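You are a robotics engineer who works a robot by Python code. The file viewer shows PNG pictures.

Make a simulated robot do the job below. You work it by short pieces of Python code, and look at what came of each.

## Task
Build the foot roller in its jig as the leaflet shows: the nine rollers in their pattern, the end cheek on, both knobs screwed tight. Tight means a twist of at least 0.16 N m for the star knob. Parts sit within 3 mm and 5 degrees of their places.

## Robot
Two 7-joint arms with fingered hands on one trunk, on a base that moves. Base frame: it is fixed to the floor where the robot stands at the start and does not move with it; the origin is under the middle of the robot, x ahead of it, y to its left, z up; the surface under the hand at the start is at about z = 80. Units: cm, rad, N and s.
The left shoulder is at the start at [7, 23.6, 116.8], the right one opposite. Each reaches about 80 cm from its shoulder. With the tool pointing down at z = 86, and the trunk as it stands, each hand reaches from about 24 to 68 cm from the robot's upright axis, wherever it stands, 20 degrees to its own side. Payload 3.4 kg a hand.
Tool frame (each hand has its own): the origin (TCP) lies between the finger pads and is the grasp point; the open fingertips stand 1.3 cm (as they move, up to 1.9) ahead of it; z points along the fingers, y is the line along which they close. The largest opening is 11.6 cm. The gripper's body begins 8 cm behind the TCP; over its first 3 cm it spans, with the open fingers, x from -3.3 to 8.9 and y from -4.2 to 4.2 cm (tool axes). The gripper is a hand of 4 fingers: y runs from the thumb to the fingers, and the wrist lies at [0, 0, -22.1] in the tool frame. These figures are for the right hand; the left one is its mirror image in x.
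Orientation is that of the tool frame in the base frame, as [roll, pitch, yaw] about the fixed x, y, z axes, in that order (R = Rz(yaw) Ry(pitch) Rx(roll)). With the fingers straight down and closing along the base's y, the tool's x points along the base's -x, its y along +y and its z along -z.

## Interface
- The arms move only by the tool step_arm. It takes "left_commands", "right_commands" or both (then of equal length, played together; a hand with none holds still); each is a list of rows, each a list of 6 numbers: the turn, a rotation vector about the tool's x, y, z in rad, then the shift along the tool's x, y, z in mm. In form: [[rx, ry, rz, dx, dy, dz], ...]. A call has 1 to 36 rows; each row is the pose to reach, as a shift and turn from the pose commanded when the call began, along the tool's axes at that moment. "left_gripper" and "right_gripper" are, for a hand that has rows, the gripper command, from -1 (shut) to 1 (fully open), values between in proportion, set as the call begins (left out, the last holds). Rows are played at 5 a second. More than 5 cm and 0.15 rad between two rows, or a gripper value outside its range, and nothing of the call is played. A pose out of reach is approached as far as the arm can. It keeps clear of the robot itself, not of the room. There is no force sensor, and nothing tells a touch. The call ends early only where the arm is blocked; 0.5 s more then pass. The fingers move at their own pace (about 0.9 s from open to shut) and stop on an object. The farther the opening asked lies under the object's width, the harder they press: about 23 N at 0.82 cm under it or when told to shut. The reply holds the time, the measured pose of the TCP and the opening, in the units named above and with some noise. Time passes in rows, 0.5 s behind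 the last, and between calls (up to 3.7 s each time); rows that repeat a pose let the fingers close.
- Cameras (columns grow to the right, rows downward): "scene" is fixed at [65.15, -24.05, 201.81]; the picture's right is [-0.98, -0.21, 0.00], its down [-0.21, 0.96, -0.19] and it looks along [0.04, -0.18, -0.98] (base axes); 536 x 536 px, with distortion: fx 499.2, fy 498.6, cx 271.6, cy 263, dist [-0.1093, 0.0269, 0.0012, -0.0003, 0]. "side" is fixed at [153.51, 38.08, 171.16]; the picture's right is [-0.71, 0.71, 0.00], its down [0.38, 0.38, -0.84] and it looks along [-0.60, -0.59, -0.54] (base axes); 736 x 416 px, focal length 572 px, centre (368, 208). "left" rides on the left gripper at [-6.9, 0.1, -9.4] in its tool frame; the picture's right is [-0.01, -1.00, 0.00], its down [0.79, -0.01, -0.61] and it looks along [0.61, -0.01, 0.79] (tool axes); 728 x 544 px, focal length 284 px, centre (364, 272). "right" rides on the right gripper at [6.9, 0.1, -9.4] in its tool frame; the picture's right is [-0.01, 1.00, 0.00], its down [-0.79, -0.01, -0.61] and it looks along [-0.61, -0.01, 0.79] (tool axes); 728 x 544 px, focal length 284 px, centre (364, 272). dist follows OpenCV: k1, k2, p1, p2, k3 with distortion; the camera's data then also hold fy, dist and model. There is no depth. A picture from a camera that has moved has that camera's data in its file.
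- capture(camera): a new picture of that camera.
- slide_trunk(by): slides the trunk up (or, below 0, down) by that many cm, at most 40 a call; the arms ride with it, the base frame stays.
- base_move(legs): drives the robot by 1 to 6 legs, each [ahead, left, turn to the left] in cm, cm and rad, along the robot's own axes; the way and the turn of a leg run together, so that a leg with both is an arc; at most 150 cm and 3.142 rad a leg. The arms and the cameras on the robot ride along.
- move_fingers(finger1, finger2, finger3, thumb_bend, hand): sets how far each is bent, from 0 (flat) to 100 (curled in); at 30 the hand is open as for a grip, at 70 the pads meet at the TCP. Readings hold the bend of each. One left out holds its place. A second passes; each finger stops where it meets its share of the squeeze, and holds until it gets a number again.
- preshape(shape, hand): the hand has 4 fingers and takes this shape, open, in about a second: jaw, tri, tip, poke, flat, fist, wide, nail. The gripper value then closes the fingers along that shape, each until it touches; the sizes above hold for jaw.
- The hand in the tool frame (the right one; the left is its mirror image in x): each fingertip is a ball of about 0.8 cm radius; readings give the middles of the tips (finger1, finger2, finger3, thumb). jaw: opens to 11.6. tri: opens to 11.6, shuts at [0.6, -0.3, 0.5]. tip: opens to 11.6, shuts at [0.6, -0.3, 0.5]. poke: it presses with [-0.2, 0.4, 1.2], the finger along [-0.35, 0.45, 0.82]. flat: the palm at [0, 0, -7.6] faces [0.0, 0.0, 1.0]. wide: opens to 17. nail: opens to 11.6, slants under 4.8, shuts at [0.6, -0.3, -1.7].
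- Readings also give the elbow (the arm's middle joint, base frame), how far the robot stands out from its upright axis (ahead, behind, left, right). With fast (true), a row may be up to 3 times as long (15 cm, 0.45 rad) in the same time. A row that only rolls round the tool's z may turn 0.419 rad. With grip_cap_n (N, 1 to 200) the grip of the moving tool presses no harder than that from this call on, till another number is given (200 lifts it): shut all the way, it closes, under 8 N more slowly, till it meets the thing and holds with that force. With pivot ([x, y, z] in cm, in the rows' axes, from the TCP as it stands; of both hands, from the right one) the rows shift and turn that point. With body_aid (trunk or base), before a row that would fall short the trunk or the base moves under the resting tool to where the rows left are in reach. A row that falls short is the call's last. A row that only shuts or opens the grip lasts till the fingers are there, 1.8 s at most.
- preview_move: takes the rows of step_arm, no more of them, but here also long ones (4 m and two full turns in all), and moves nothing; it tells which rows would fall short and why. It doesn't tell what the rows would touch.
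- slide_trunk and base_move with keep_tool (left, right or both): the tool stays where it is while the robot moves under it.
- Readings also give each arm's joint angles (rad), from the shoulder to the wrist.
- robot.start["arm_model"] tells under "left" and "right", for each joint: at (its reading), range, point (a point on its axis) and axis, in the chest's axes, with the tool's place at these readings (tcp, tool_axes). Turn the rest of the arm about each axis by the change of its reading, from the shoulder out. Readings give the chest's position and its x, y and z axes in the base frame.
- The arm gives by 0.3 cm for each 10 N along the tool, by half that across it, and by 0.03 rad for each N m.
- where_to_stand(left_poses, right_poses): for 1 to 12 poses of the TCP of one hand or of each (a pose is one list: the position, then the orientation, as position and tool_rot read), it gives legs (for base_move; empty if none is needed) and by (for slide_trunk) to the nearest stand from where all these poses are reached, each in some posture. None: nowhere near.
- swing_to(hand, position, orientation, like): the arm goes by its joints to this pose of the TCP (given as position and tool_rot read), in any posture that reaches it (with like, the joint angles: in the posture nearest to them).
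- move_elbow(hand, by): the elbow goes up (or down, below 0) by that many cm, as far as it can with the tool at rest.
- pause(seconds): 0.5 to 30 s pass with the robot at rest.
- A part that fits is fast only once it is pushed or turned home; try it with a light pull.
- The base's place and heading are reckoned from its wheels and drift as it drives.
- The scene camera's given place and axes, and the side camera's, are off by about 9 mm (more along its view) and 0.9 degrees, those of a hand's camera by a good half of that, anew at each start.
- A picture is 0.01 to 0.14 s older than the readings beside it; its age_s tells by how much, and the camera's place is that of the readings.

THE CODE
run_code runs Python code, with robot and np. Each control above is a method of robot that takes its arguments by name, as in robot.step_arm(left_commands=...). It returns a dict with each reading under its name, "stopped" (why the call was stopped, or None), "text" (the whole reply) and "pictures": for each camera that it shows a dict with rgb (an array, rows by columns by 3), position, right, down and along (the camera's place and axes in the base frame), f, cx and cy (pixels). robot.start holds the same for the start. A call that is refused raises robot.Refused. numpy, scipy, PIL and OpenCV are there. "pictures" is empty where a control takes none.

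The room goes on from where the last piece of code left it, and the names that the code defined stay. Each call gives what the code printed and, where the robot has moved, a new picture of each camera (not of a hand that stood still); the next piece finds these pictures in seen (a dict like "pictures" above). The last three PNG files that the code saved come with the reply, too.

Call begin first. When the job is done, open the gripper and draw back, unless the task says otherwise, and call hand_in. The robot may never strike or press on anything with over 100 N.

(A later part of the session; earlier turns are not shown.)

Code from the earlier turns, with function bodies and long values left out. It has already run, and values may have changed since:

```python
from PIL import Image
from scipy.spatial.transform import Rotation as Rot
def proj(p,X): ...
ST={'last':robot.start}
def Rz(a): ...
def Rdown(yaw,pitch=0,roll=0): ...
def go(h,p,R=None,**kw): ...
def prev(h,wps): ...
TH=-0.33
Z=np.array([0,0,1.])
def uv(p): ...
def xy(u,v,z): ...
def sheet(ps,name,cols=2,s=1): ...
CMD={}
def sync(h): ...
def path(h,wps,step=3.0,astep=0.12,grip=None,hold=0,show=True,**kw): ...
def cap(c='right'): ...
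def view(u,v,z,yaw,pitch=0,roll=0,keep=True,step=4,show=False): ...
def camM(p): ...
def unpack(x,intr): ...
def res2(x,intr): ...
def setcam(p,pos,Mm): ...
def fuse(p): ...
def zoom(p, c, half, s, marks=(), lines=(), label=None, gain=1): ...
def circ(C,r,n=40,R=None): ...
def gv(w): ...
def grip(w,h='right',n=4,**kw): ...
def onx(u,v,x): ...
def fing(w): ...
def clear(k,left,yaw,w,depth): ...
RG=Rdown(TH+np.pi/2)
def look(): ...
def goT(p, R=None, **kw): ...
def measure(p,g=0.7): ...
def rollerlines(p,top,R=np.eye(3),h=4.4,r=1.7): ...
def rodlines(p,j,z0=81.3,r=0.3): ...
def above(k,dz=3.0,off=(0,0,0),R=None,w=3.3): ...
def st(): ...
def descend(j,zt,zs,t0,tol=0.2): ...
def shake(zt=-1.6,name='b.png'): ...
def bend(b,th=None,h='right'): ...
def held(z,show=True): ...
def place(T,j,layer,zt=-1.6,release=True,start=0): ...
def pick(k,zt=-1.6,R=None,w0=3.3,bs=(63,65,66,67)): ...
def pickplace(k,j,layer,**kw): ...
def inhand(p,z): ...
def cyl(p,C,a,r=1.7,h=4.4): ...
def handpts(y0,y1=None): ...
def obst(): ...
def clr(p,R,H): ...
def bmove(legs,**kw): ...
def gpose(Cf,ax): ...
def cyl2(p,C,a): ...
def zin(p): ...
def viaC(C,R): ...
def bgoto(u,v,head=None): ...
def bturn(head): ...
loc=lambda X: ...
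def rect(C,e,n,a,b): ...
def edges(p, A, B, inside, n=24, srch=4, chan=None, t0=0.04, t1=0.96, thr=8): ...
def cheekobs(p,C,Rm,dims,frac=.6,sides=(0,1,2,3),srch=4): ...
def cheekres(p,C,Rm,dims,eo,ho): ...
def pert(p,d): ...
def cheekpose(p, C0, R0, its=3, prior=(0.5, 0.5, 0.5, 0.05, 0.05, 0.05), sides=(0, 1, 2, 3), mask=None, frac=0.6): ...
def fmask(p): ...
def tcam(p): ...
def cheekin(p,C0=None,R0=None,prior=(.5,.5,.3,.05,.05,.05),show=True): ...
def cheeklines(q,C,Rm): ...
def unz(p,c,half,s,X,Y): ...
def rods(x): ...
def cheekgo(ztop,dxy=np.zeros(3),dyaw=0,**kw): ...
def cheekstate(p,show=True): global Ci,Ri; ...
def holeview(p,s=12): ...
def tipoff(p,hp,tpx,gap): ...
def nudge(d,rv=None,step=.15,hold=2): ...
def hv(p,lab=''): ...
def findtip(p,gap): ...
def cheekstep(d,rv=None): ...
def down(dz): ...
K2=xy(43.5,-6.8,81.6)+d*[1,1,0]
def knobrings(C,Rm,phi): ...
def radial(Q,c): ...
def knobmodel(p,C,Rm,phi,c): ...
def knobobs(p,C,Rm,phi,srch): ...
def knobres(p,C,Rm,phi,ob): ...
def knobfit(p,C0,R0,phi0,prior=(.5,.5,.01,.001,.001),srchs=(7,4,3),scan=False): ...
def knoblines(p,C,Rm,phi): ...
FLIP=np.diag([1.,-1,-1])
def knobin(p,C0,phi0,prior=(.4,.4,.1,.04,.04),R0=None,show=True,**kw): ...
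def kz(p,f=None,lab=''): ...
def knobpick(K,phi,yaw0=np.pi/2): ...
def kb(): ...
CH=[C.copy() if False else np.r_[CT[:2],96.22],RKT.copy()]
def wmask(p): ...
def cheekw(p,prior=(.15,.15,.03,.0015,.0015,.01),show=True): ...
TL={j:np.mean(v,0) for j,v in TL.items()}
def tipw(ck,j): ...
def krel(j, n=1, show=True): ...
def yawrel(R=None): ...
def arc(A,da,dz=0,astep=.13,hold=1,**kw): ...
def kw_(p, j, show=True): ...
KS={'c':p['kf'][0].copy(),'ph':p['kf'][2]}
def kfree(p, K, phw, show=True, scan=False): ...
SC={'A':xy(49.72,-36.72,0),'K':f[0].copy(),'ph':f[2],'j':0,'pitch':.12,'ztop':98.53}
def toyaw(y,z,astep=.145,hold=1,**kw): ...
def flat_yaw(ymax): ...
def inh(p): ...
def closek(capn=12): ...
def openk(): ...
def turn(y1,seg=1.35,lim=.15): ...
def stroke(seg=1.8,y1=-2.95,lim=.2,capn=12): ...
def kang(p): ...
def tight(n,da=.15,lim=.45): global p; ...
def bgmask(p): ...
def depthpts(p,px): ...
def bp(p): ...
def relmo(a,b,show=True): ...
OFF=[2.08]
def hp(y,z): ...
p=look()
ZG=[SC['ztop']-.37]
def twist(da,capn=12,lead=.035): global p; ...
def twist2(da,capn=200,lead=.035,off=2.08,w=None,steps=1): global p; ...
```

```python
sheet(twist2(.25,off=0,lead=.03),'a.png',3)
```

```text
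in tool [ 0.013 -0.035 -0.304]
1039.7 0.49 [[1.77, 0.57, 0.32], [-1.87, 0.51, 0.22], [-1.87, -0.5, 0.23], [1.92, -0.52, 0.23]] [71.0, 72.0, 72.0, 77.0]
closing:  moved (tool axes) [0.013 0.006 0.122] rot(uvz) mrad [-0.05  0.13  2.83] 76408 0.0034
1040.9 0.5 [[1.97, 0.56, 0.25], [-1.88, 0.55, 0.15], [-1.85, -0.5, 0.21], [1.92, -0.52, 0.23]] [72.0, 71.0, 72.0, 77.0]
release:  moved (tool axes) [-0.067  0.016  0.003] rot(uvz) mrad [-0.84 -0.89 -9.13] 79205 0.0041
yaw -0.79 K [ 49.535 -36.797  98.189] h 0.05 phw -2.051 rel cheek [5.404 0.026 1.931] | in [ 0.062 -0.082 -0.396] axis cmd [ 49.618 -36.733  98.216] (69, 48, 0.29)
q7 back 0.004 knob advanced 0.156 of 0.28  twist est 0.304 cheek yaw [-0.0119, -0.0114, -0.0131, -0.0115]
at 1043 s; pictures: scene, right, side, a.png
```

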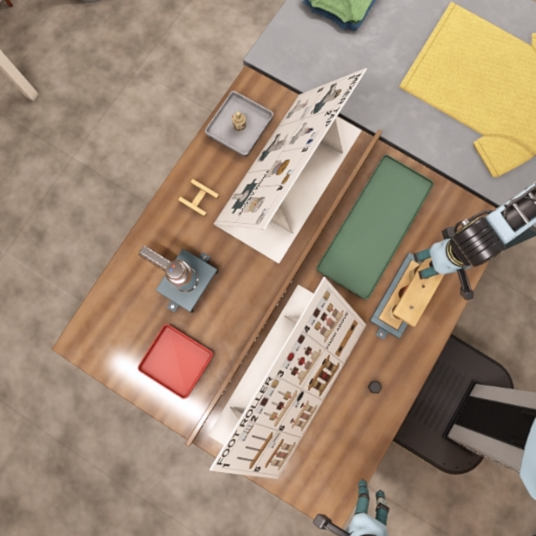

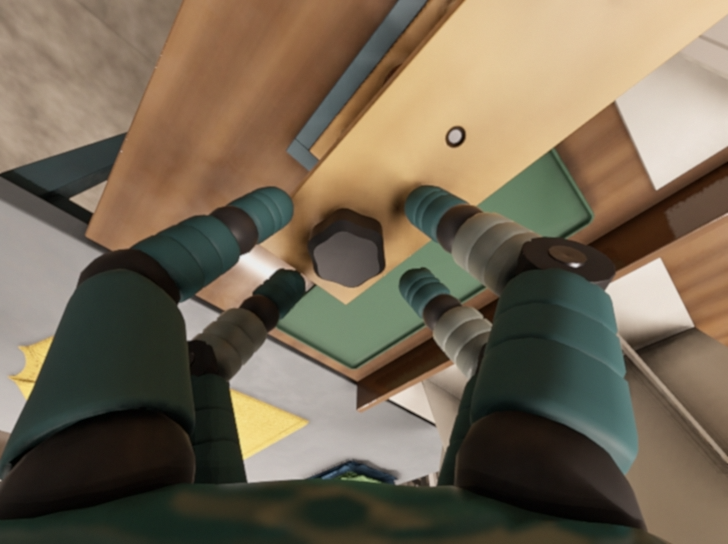

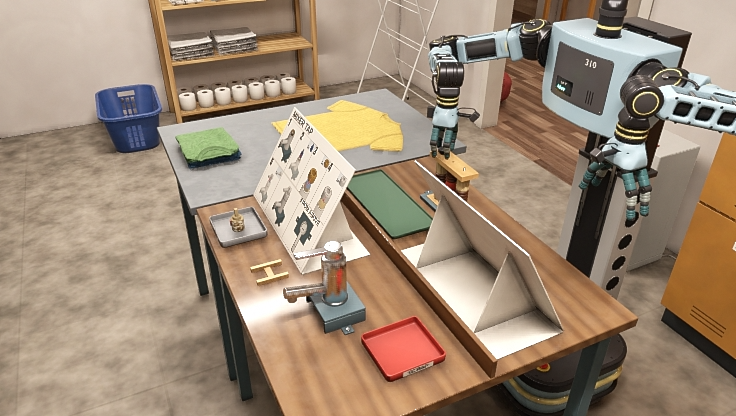

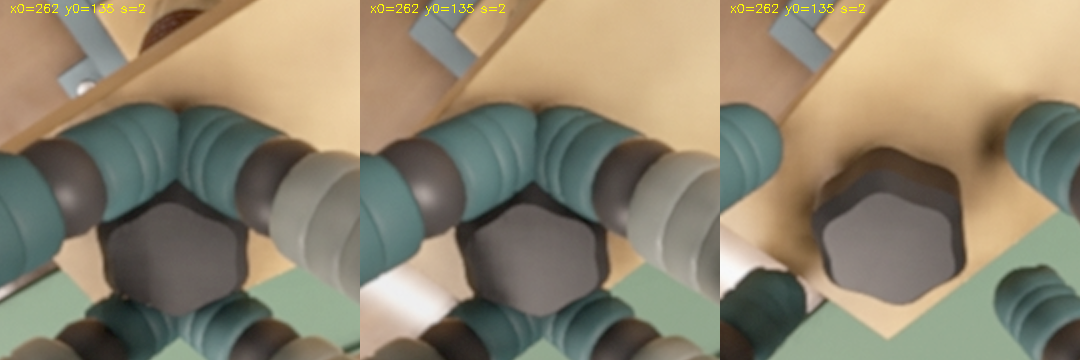

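```python
K1S=dict(SC);K1ang=kang(p)
nudge(Z*4,step=1.5,hold=0)
goT(xy(49.6,-29,103.5),RG,step=2,astep=.145,hold=1)
W2=[]
for pos in [xy(49.7,-20.3,100.6),xy(49.7,-21.2,99.9)]:
    goT(pos,RG,step=2,hold=3);w=look();measure(w);w['ck']=cheekw(w);W2.append(w)
sheet([zoom(w,proj(w,tipw(w['ck'],2))[0],20,9,marks=[proj(w,tipw(w['ck'],2))],lines=cheeklines(w,*w['ck'])) for w in W2],'a.png',2)
print(uv(K2));prev('right',[(xy(44.8,-12,103),RG),(xy(44.8,-6,95),RG),(xy(44.8,-6,81.6),RG)]);
```

```text
cheek [ 0.149 -0.152  0.009] [ 0.     0.    -0.012] [0 5 9 7] 0.15
  cheek [ 0.076 -0.151 -0.029] [-0.     0.    -0.011] [0 6 2 7] 0.16
[44.756 -7.97  81.6  ]
every row is in reach
right fingertips at the last pose, as now bent (base frame): [[37.3, -21.1, 81.3], [38.5, -17.5, 81.2], [43.8, -19.3, 81.2], [42.6, -22.8, 81.1]]
at 1051 s; pictures: scene, right, side, a.png
```

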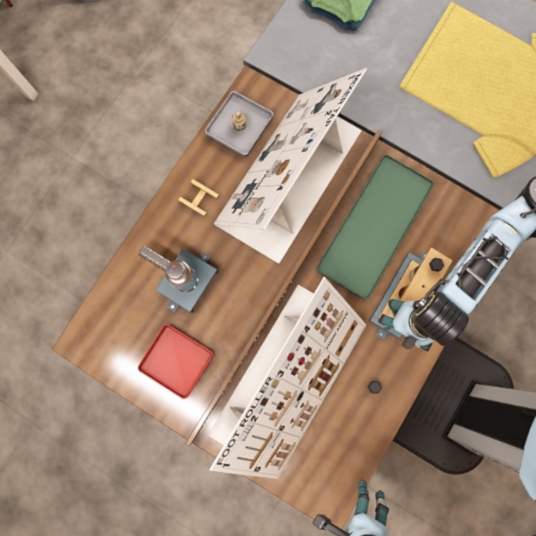

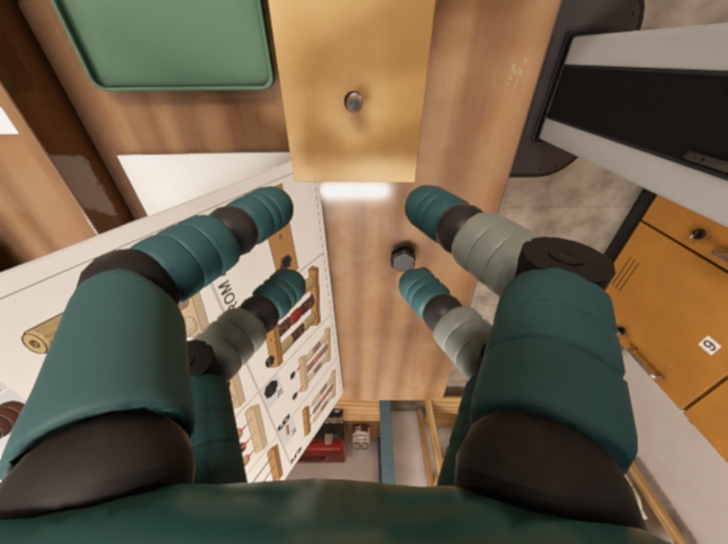

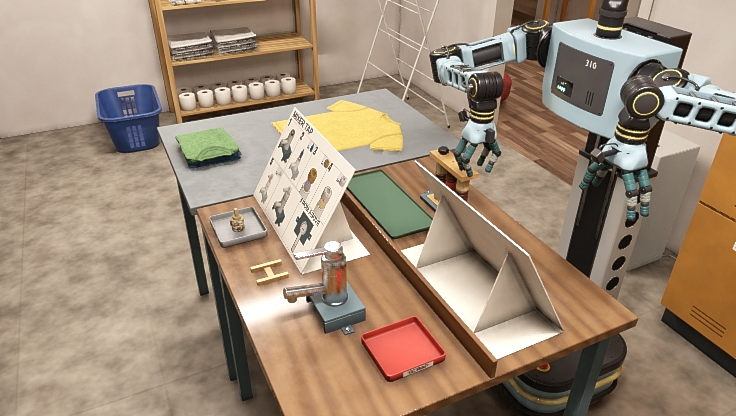

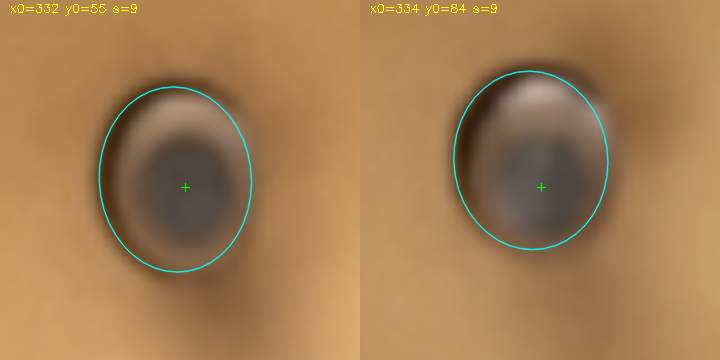

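```python
goT(xy(48.5,-20,103),RG,step=2)
goT(xy(44.8,-9,102),RG,step=2.5)
goT(xy(44.8,-6.1,88),RG,step=2.5,hold=3);p=look();measure(p)
print(ST['last']['right_elbow'],uv(ST['last']['right_elbow']))
K2=np.r_[K2[:2],81.88]
f2=knobfit(p,K2,np.eye(3),0.,prior=(.8,.8,.01,.001,.001),srchs=(9,7,4,3),scan=True);print(uv(f2[0]),f2[2],f2[3])
Image.fromarray(zoom(p,proj(p,f2[0])[0],60,5,lines=knoblines(p,*f2[:3]),gain=1.4)).save('a.png')
```

```text
[25.87, -47.78, 113.84] [ 39.957 -36.819 113.84 ]
[44.606 -8.082 81.848] 0.1727252419436604 (45, 53, 0.36)
at 1055 s; pictures: scene, right, side, a.png
```

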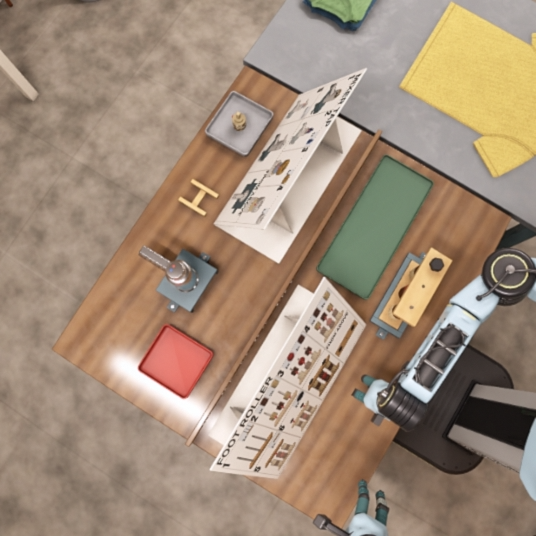

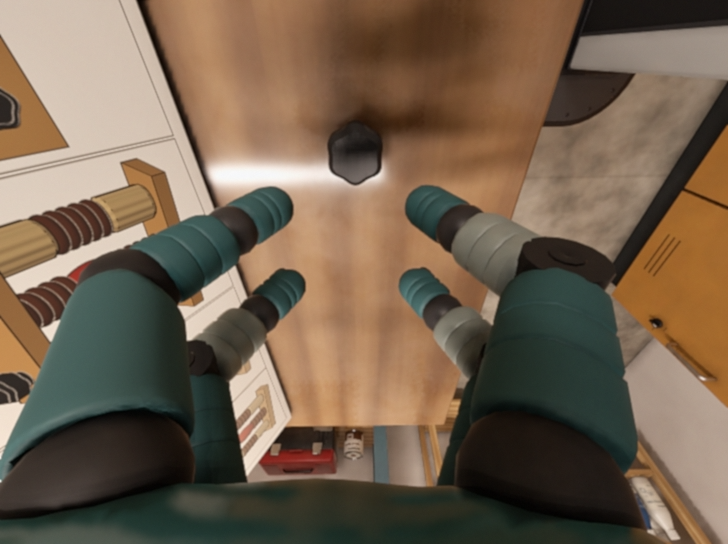

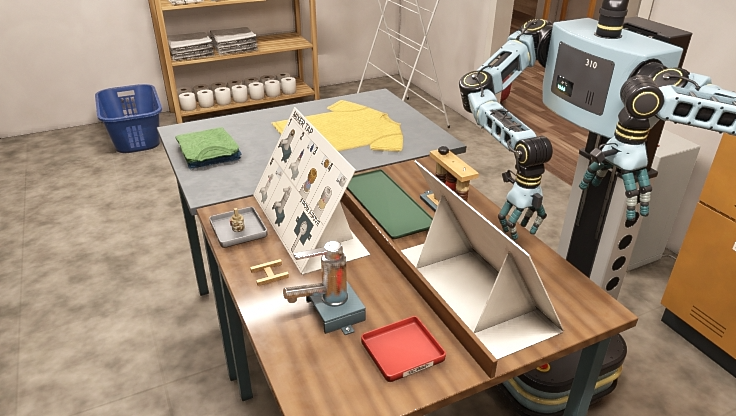

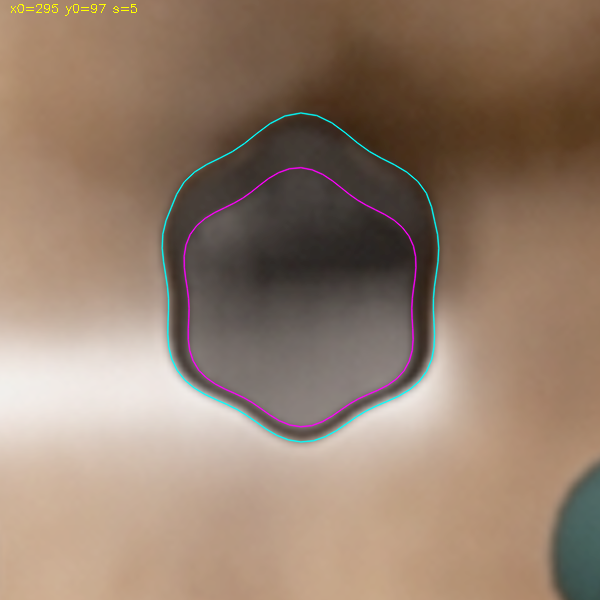

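```python
(Kc,Kr,Kph),Rk=knobpick(np.r_[f2[0][:2],81.88],f2[2]);print(uv(ST['last']['right_elbow']))
```

```text
yaw 1.5499227931402582
[ 0.077 -0.096 -0.017] -0.000813103215487998 (47, 31, 0.45)
  knob in hand [ 1.847  0.035 -0.203] axis [-0.012 -0.    -1.   ] phi 2.097 (38, 25, 0.42)
1060.9 2.85 [[1.9, 2.23, 0.46], [-1.89, 1.93, 0.36], [-1.9, -1.95, 0.43], [1.75, -2.3, 0.49]] [61.0, 62.0, 62.0, 59.0]
1062.3 2.71 [[1.9, 2.23, 0.46], [-1.96, 1.83, 0.43], [-1.81, -1.86, 0.36], [1.77, -2.26, 0.52]] [61.0, 63.0, 62.0, 60.0]
1064.0 2.48 [[1.95, 2.06, 0.44], [-1.89, 1.3, 0.28], [-1.89, -1.39, 0.23], [1.85, -2.18, 0.34]] [62.0, 67.0, 67.0, 60.0]
  knob in hand [ 1.904 -0.08  -0.237] axis [-0.152  0.026 -0.988] phi 2.07 (25, 28, 0.8)
  knob in hand [ 1.932 -0.055 -0.229] axis [-0.169  0.025 -0.985] phi 2.119 (17, 26, 0.78)
1065.6 2.28 [[1.9, 1.96, 0.52], [-1.89, 1.17, 0.36], [-1.92, -1.28, 0.35], [1.79, -2.07, 0.51]] [62.0, 68.0, 67.0, 61.0]
1071.7 2.38 [[1.91, 2.01, 0.35], [-1.9, 1.33, 0.29], [-1.92, -1.28, 0.35], [1.79, -2.07, 0.51]] [62.0, 67.0, 67.0, 61.0]
  knob in hand [ 2.026 -0.053 -0.246] axis [-0.109  0.037 -0.993] phi 2.096 (19, 24, 0.68)
[ 38.422 -35.854 111.26 ]
at 1072 s; pictures: scene, right, side, a.png
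```

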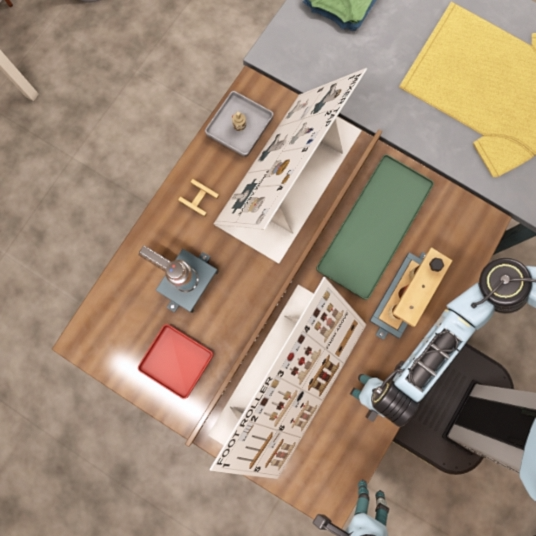

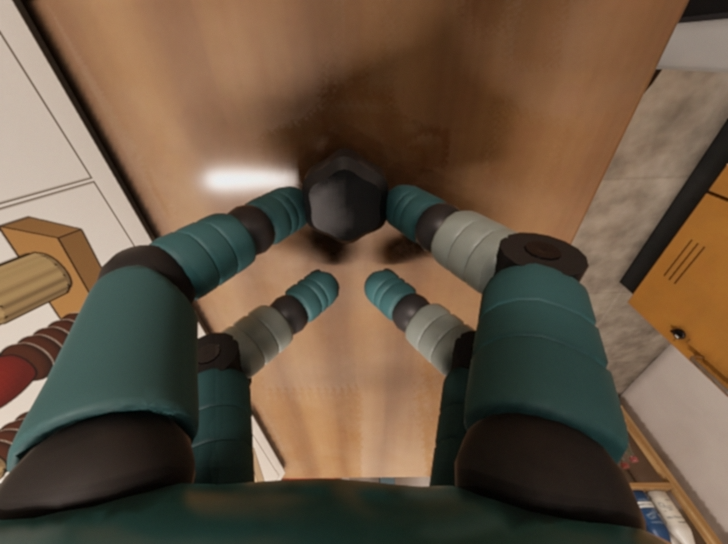

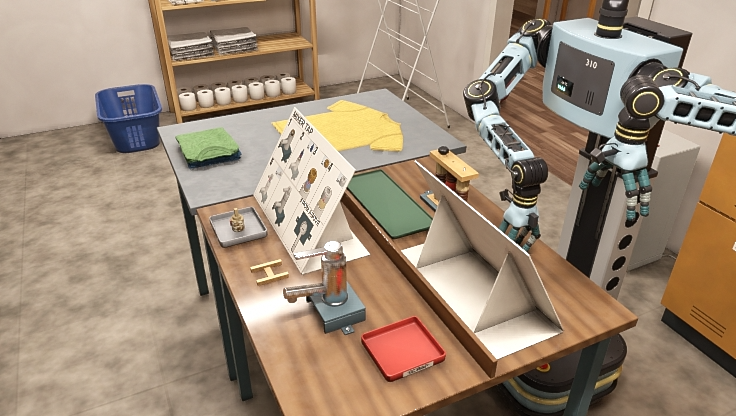

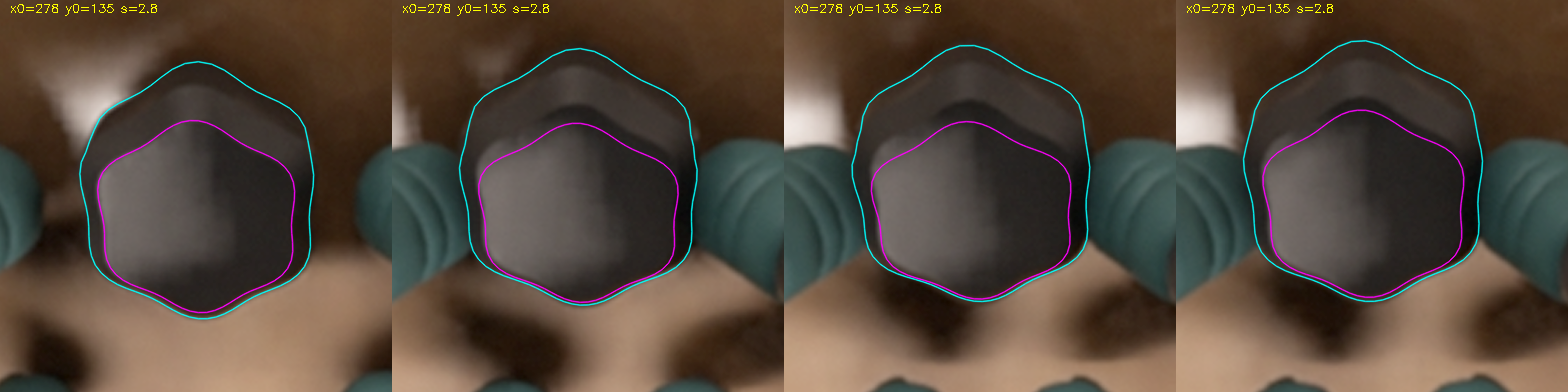

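```python
Kc=np.array([2.17,0,-.38]);Kr=FLIP.copy();Kph=2.094
goT(xy(44.7,-6.3,88),Rk,step=1.5,hold=1);p=look();knobin(p,Kc,Kph);st()
goT(xy(44.7,-8,102.5),RG,step=2,hold=0)
T2=tipw(W2[1]['ck'],2);print(uv(T2))
goT(T2+Z*3.5-RG@kb(),step=1.5,hold=3);p=look();measure(p);ck=cheekw(p);f=knobin(p,Kc,Kph);st()
Image.fromarray(zoom(p,(364,200),(200,190),2.5,marks=[proj(p,tipw(ck,2))],lines=list(knoblines(tcam(p),*f))+cheeklines(p,*ck),gain=1.2)).save('a.png')
```

```text
knob in hand [ 2.13  -0.076 -0.234] axis [ 0.002  0.021 -1.   ] phi 2.084 (53, 26, 0.45)
1073.0 2.41 [[1.91, 2.01, 0.35], [-1.91, 1.19, 0.17], [-1.92, -1.28, 0.35], [1.88, -2.08, 0.4]] [62.0, 68.0, 67.0, 60.0]
[ 49.489 -25.935  97.09 ]
  cheek [0.091 0.006 0.019] [ 0.    -0.    -0.011] [ 0 10  0  9] 0.35
  knob in hand [ 2.202 -0.108 -0.252] axis [ 0.009  0.038 -0.999] phi 2.061 (56, 35, 0.4)
1078.0 2.33 [[1.89, 1.92, 0.55], [-1.9, 1.41, 0.29], [-1.86, -1.41, 0.28], [1.75, -2.03, 0.51]] [62.0, 67.0, 66.0, 61.0]
at 1078 s; pictures: scene, right, side, a.png
```

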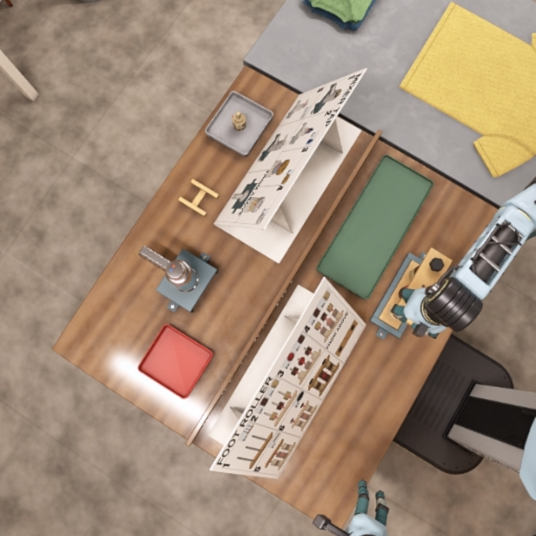

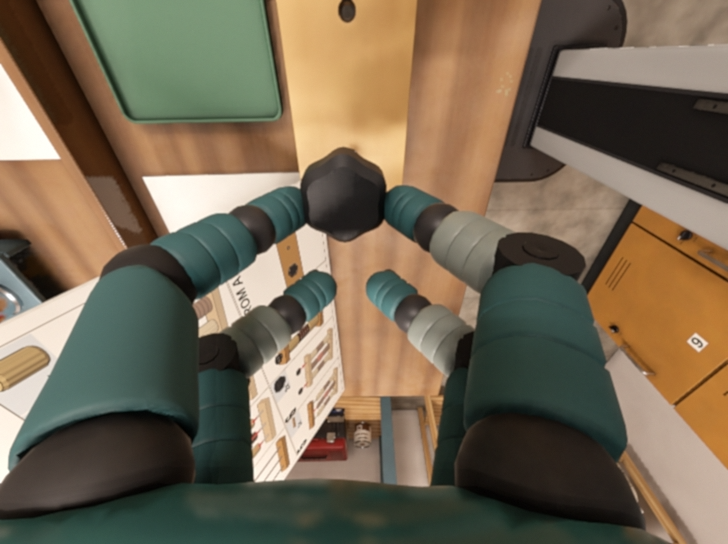

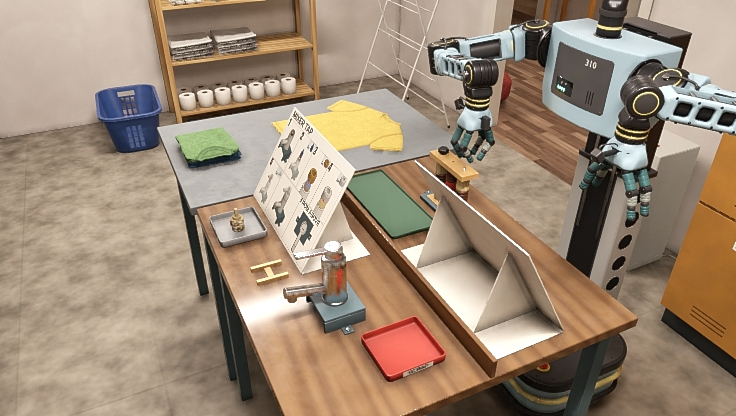

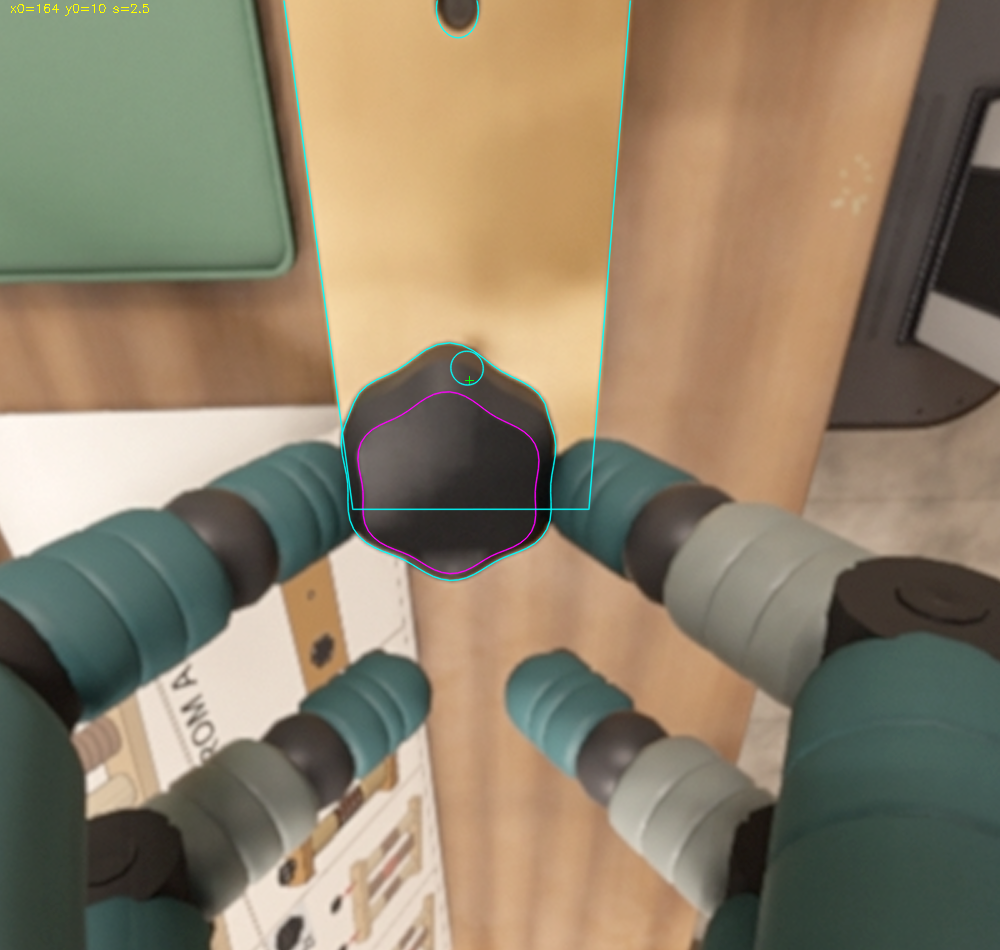

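```python
Kc,Kr,Kph=f[0].copy(),Rot.from_matrix([f[1],FLIP]).mean().as_matrix(),f[2]
TL[2]=np.array([-5.42,-.06,.9])
R2=Rdown(TH+.2)
goT(T2+Z*1.5-R2@kb(),R2,step=.5,astep=.12,hold=3)
e,p=krel(2);cheekw(p)
Image.fromarray(zoom(p,(364,200),(300,190),1.8,marks=[proj(p,tipw(p['ck'],2))],lines=list(knoblines(tcam(p),*p['kf']))+cheeklines(p,*p['ck']),gain=1.2)).save('a.png')
```

```text
rel [-0.149 -0.029  1.476] | inhand [ 2.248 -0.089 -0.318] [ 0.022  0.055 -0.998] 2.067 | tcp [ 51.576 -25.394 100.205] cmd [ 51.683 -25.384 100.24 ] ck [ 0.125 -0.149  0.04 ]
  cheek [ 0.125 -0.149  0.04 ] [-0.     0.    -0.012] [ 2 22  5 14] 0.23
at 1081 s; pictures: scene, right, side, a.png
```

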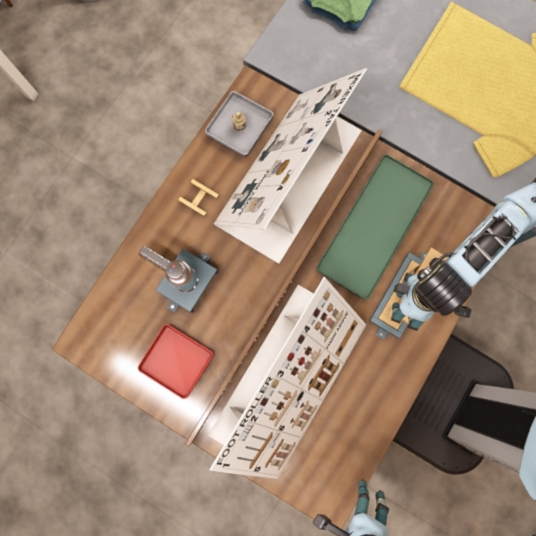

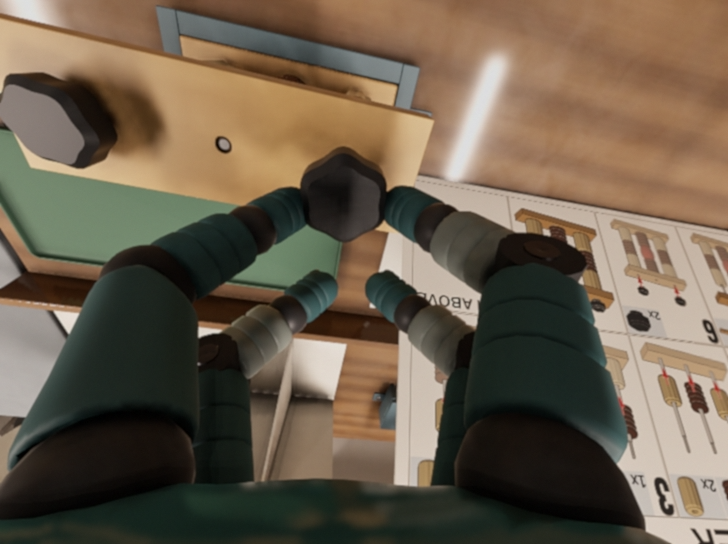

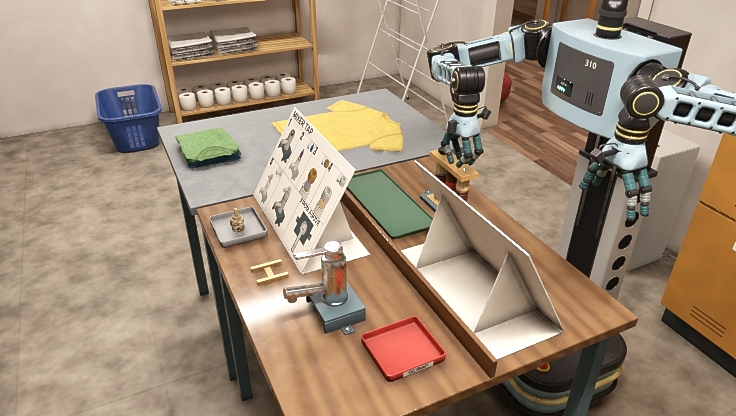

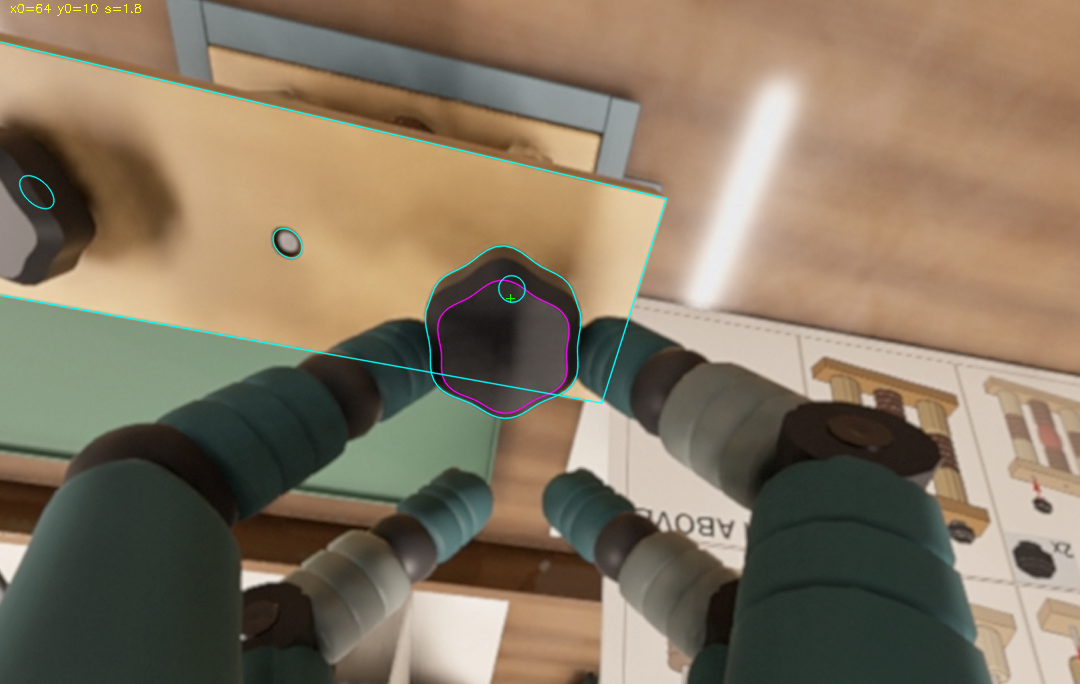

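```python
ax=np.array([.01,.035,-1]);ax/=np.linalg.norm(ax)
rv=np.cross([0,0,-1],ax);Kr=Rot.from_rotvec(rv).as_matrix()@FLIP;Kc=np.array([2.22,-.095,-.29]);print(Kr[:,2],kb())
p0,R0=CMD['right'];R2t=R0@Rot.from_rotvec(-rv).as_matrix();print(R2t@ax)
go('right',p0+R0@kb()-R2t@kb()-e*[1,1,0]-Z*.6,R2t,step=.3,hold=3,show=False)
e,p=krel(2)
nudge(-e+Z*.35,step=.2);e,p=krel(2)
nudge(-e+Z*.1,step=.15);e,p=krel(2);st()
```

```text
[ 0.01   0.035 -0.999] [ 2.201 -0.161  1.589]
[ 0.001 -0.005  1.   ]
rel [-0.039  0.014  0.939] | inhand [ 2.256 -0.102 -0.332] [ 0.023  0.057 -0.998] 2.068 | tcp [ 51.663 -25.339  99.583] cmd [ 51.859 -25.407  99.622] ck [ 0.082 -0.131 -0.002]
rel [ 0.023 -0.071  0.366] | inhand [ 2.255 -0.102 -0.331] [ 0.022  0.056 -0.998] 2.067 | tcp [ 51.774 -25.42   98.985] cmd [ 51.898 -25.421  99.033] ck [ 0.134 -0.126 -0.032]
rel [0.005 0.057 0.089] | inhand [ 2.255 -0.104 -0.325] [ 0.022  0.051 -0.998] 2.065 | tcp [ 51.748 -25.262  98.677] cmd [ 51.875 -25.35   98.768] ck [ 0.126 -0.097 -0.069]
1084.4 2.33 [[1.84, 1.9, 0.42], [-1.92, 1.18, 0.25], [-1.85, -1.24, 0.28], [1.85, -2.05, 0.4]] [63.0, 68.0, 67.0, 61.0]
at 1084 s; pictures: scene, right, side
```

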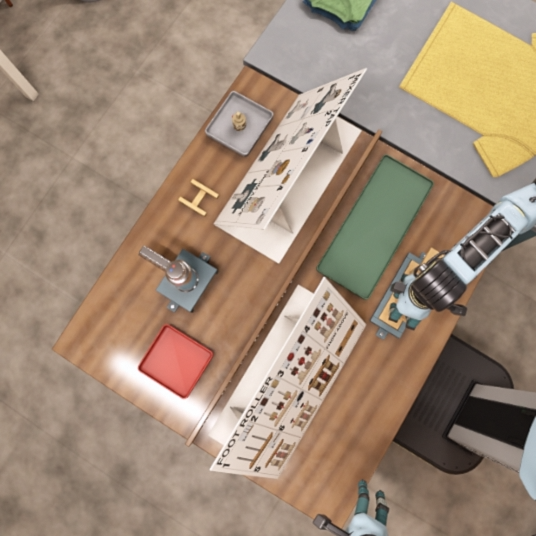

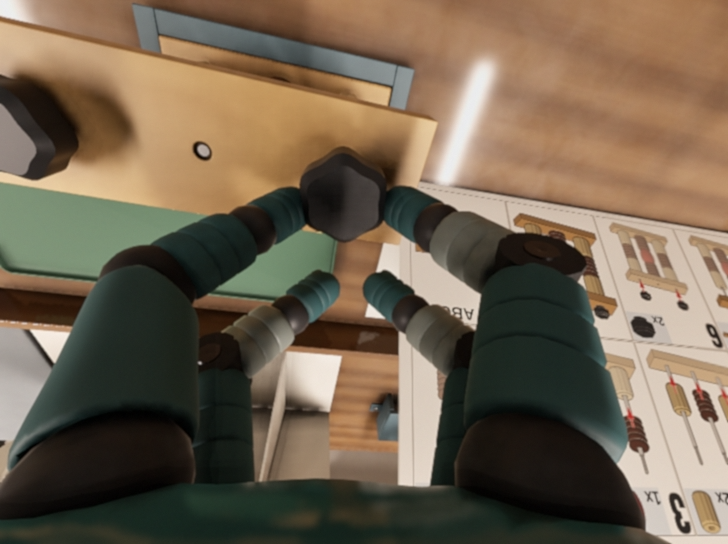

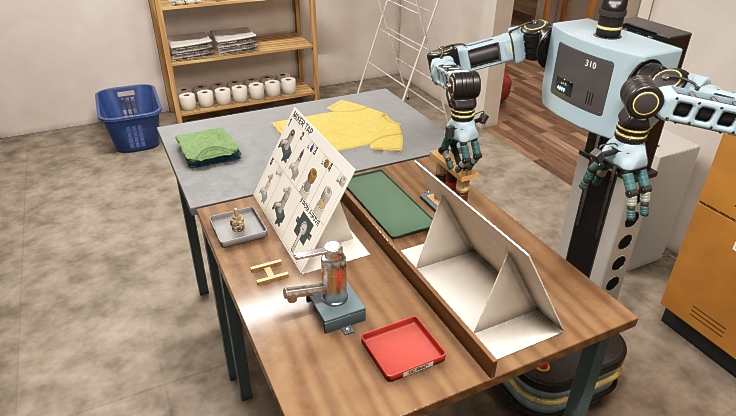

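```python
nudge(-e*[.6,.6,0]-Z*.2,step=.1);e,p=krel(2);st()
for k in range(2):
    nudge(-e*[.5,.5,0]-Z*.14,step=.07);e,p=krel(2);st()
    if np.linalg.norm(p['kf'][1][:2,2]-[.022,.054])>.04:break
Image.fromarray(zoom(p,(348,205),75,4,lines=list(knoblines(tcam(p),*p['kf']))+cheeklines(p,*p['ck']),gain=1.5)).save('a.png')
```

```text
rel [ 0.036  0.028 -0.105] | inhand [ 2.246 -0.106 -0.342] [ 0.002  0.048 -0.999] 2.068 | tcp [ 51.738 -25.359  98.528] cmd [ 51.872 -25.384  98.568] ck [ 0.096 -0.17  -0.006]
1085.5 2.33 [[1.84, 1.9, 0.42], [-1.92, 1.18, 0.25], [-1.85, -1.24, 0.28], [1.85, -2.05, 0.4]] [63.0, 68.0, 67.0, 61.0]
rel [-0.032  0.019 -0.381] | inhand [ 2.285 -0.061 -0.299] [-0.007  0.033 -0.999] 2.05 | tcp [ 51.648 -25.434  98.298] cmd [ 51.855 -25.398  98.428] ck [ 0.05  -0.195 -0.001]
1087.2 2.23 [[1.91, 2.02, 0.4], [-1.85, 1.41, 0.32], [-1.89, -1.4, 0.3], [1.81, -2.1, 0.48]] [62.0, 67.0, 66.0, 62.0]
rel [-0.032  0.023 -0.382] | inhand [ 2.326 -0.038 -0.351] [-0.008  0.033 -0.999] 2.052 | tcp [ 51.703 -25.446  98.246] cmd [ 51.871 -25.407  98.288] ck [ 0.059 -0.199  0.002]
1088.2 2.22 [[1.91, 2.02, 0.4], [-1.85, 1.41, 0.32], [-1.89, -1.4, 0.3], [1.77, -1.95, 0.46]] [62.0, 67.0, 66.0, 61.0]
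at 1088 s; pictures: scene, right, side, a.png
```

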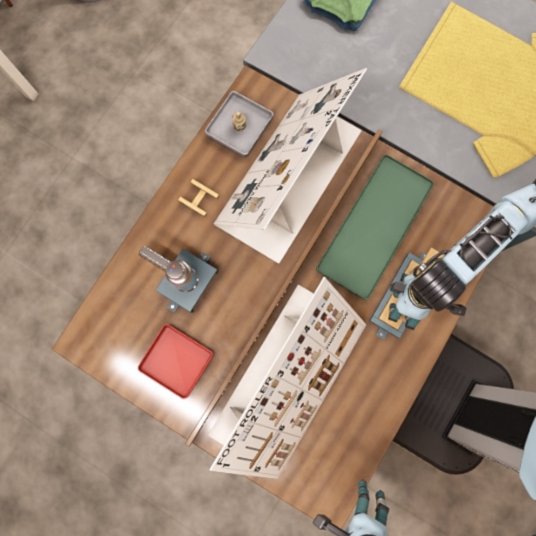

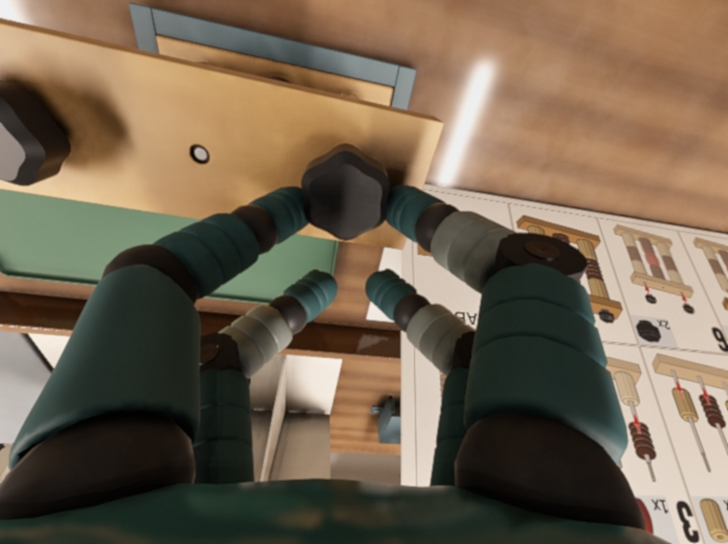

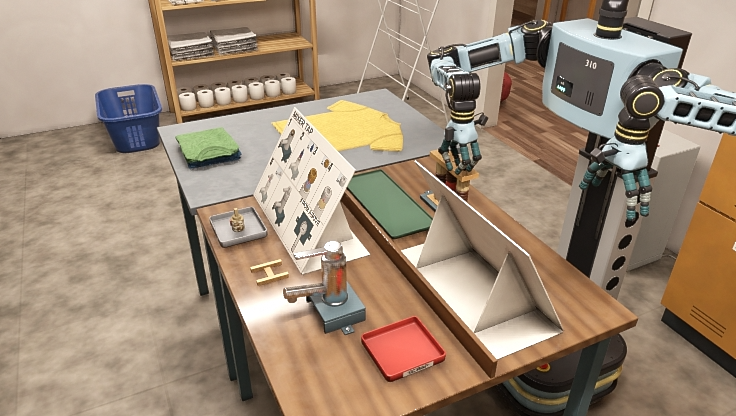

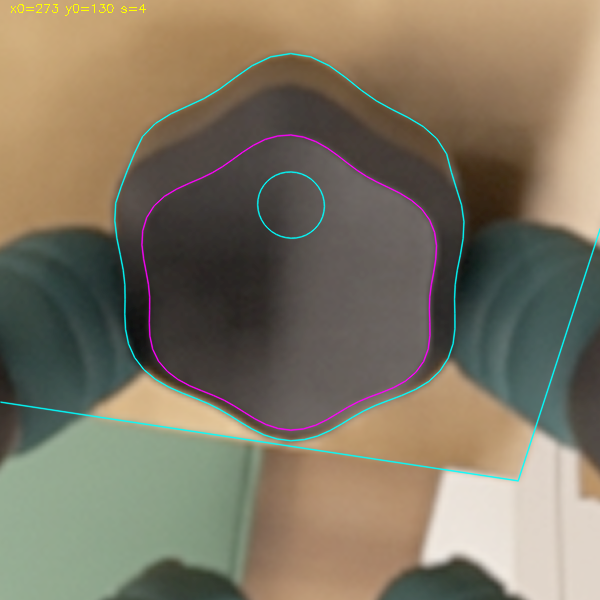

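```python
p0,R0=CMD['right'];A2=p0+R0@[2.25,-.09,.4];print(uv(A2));A2[2]=0
A2=.5*A2+.5*xy(49.71,-25.87,0)
print(prev('right',[(A2+Rz(a)@(p0-A2),Rz(a)@R0) for a in(-1,-2,-3.1)])['text'])
KS={'c':p['kf'][0].copy(),'ph':p['kf'][2]}
for k in range(2):
    arc(A2,-1.55,-.02);p=look();kw_(p,2);st()
KS={'c':p['kf'][0].copy(),'ph':p['kf'][2]}
nudge(Z*.3,step=.1,hold=3);p=look();kw_(p,2);st()
nudge(-Z*.2,step=.1,hold=3);p=look();kw_(p,2);st()
Image.fromarray(zoom(p,(364,200),(300,190),1.8,lines=list(knoblines(tcam(p),*p['kf']))+cheeklines(p,*p['ck']),gain=1.2)).save('a.png')
```

```text
[ 49.676 -25.927  97.911]
every row is in reach
right fingertips at the last pose, as now bent (base frame): [[38.1, -42.6, 97.9], [34.4, -41.7, 97.9], [34.6, -38.9, 97.8], [38.4, -38.6, 97.7]]
every row is in reach
right fingertips at the last pose, as now bent (base frame): [[38.1, -42.6, 97.9], [34.4, -41.7, 97.9], [34.6, -38.9, 97.8], [38.4, -38.6, 97.7]]
yaw -1.35 top-tip [-0.009  0.032  1.483] h 0.505 ax [ 0.004 -0.015] | in [ 2.374 -0.128 -0.427] [-0.006  0.042] 2.134 | tcp-cmd [-0.176 -0.069 -0.125] ck [-0.014 -0.112 -0.019] -0.0084
1091.4 2.12 [[1.94, 1.72, 0.4], [-1.88, 1.07, 0.3], [-1.99, -1.15, 0.18], [1.89, -2.08, 0.44]] [63.0, 69.0, 69.0, 62.0]
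yaw -2.9 top-tip [0.064 0.02  1.403] h 0.443 ax [ 0.005 -0.004] | in [ 2.445 -0.05  -0.408] [0.018 0.048] 2.167 | tcp-cmd [ 0.002  0.018 -0.068] ck [ 0.425 -0.045  0.078] -0.0058
1094.7 2.34 [[1.83, 1.92, 0.37], [-1.92, 1.37, 0.33], [-1.97, -1.4, 0.26], [1.94, -2.01, 0.41]] [62.0, 67.0, 66.0, 61.0]
yaw -2.9 top-tip [0.061 0.018 1.396] h 0.44 ax [ 0.005 -0.006] | in [ 2.457 -0.058 -0.19 ] [0.015 0.051] 2.165 | tcp-cmd [-0.122 -0.035 -0.131] ck [ 0.315 -0.095  0.092] -0.0067
1096.4 2.1 [[1.88, 2.01, 0.51], [-1.89, 1.51, 0.36], [-1.87, -1.39, 0.31], [1.82, -2.13, 0.54]] [62.0, 66.0, 66.0, 62.0]
yaw -2.9 top-tip [0.064 0.012 1.413] h 0.456 ax [ 0.005 -0.005] | in [ 2.46  -0.014 -0.301] [0.018 0.049] 2.164 | tcp-cmd [-0.064  0.041 -0.044] ck [ 0.381 -0.053  0.082] -0.0067
1097.6 2.18 [[1.88, 2.01, 0.51], [-1.88, 1.34, 0.34], [-1.93, -1.3, 0.3], [1.81, -2.01, 0.49]] [62.0, 67.0, 67.0, 62.0]
at 1098 s; pictures: scene, right, side, a.png
```

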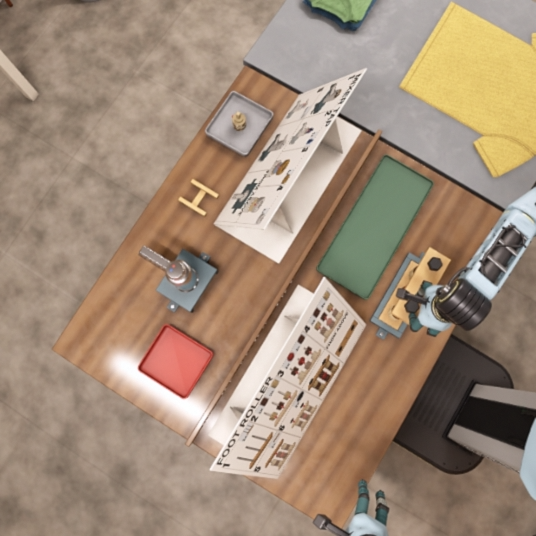

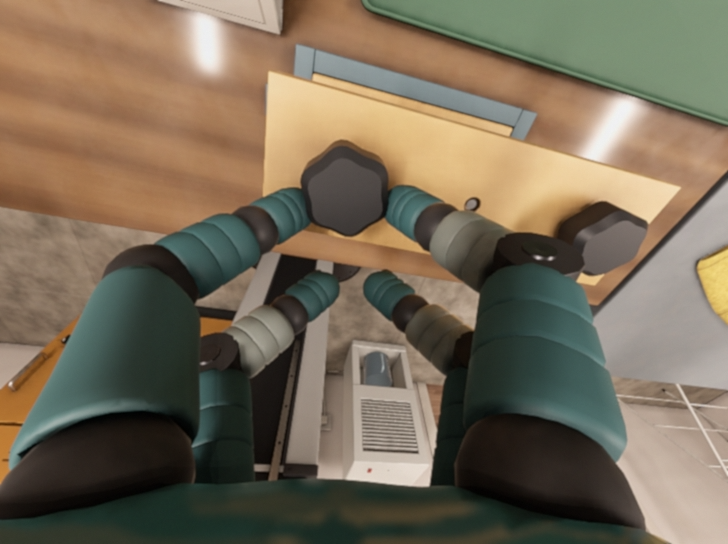

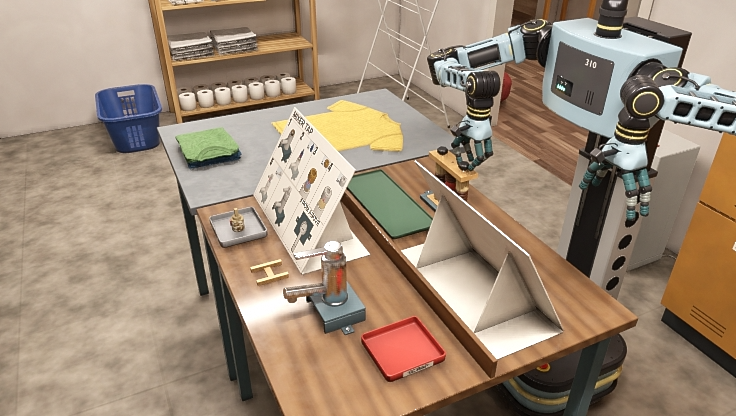

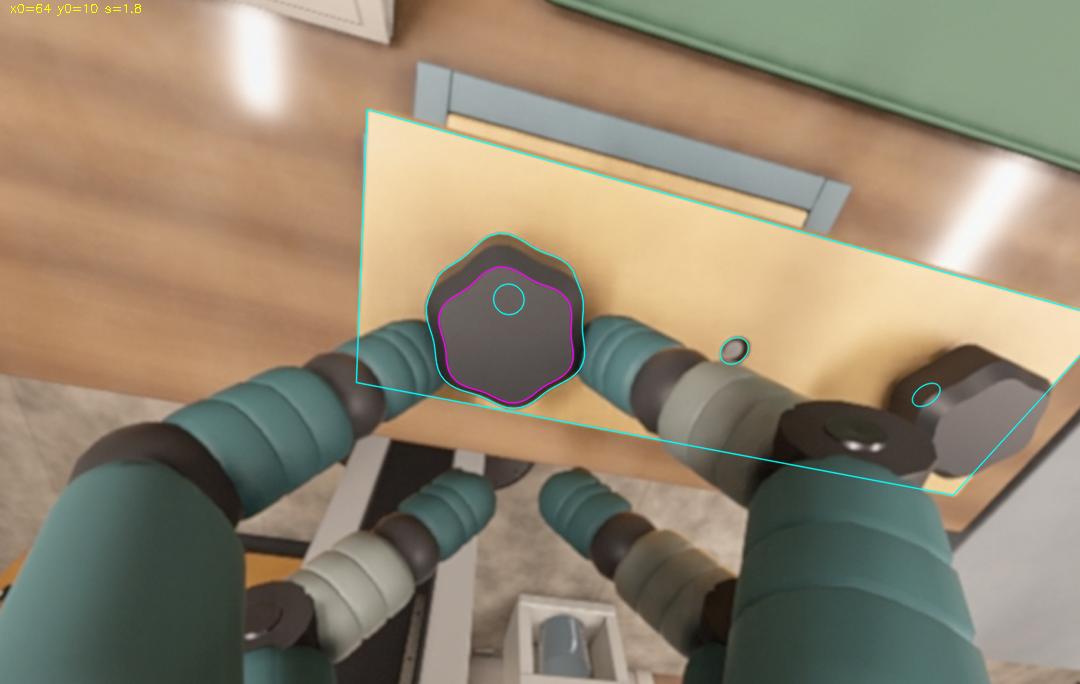

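```python
top=p['p']+p['R']@p['kf'][0];d=p['R']@p['kf'][1]@[np.cos(p['kf'][2]),np.sin(p['kf'][2]),0];phw=np.arctan2(d[1],d[0])
nudge(xy(-.2,0,0),step=.07,hold=1)
grip(2.9,n=3);grip(4.0,n=3);p=look();f=kfree(p,top+xy(-.3,0,0),phw)
SC={'A':xy(49.70,-25.88,0),'K':f[0].copy(),'ph':f[2],'j':2,'pitch':.1,'ztop':98.19+.43}
OFF[0]=2.0
go('right',*hp(yawrel(),SC['ztop']-.33),step=.2,astep=.02,hold=2,show=False);p=look();f=kfree(p,SC['K'],SC['ph'])
for y in(-1.3,.3,1.9):
    toyaw(y,SC['ztop']-.33);p=look();f=kfree(p,SC['K'],SC['ph'])
```

```text
yaw -2.9 K [ 49.445 -25.818  98.545] h 0.449 phw 2.078 rel cheek [-5.405 -0.041  2.347] | in [ 2.214 -0.055 -0.262] axis cmd [ 49.469 -25.888  98.633] (63, 64, 0.27)
yaw -2.9 K [ 49.492 -25.884  98.534] h 0.45 phw 2.078 rel cheek [-5.398 -0.041  2.358] | in [ 1.852 -0.036 -0.312] axis cmd [ 49.548 -25.88   98.602] (61, 51, 0.26)
yaw -1.3 K [ 49.46  -25.896  98.539] h 0.441 phw 2.077 rel cheek [-5.291 -0.058  2.352] | in [ 2.04  -0.107 -0.362] axis cmd [ 49.586 -25.87   98.652] (72, 61, 0.3)
yaw 0.3 K [ 49.466 -25.783  98.582] h 0.459 phw 2.075 rel cheek [-5.297 -0.104  2.333] | in [ 2.103  0.093 -0.348] axis cmd [ 49.574 -25.821  98.638] (68, 29, 0.28)
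yaw 1.9 K [ 49.438 -25.743  98.589] h 0.485 phw 2.08 rel cheek [-5.368 -0.062  2.364] | in [ 1.85   0.099 -0.323] axis cmd [ 49.558 -25.77   98.613] (72, 32, 0.4)
at 1111 s; pictures: scene, right, side
```

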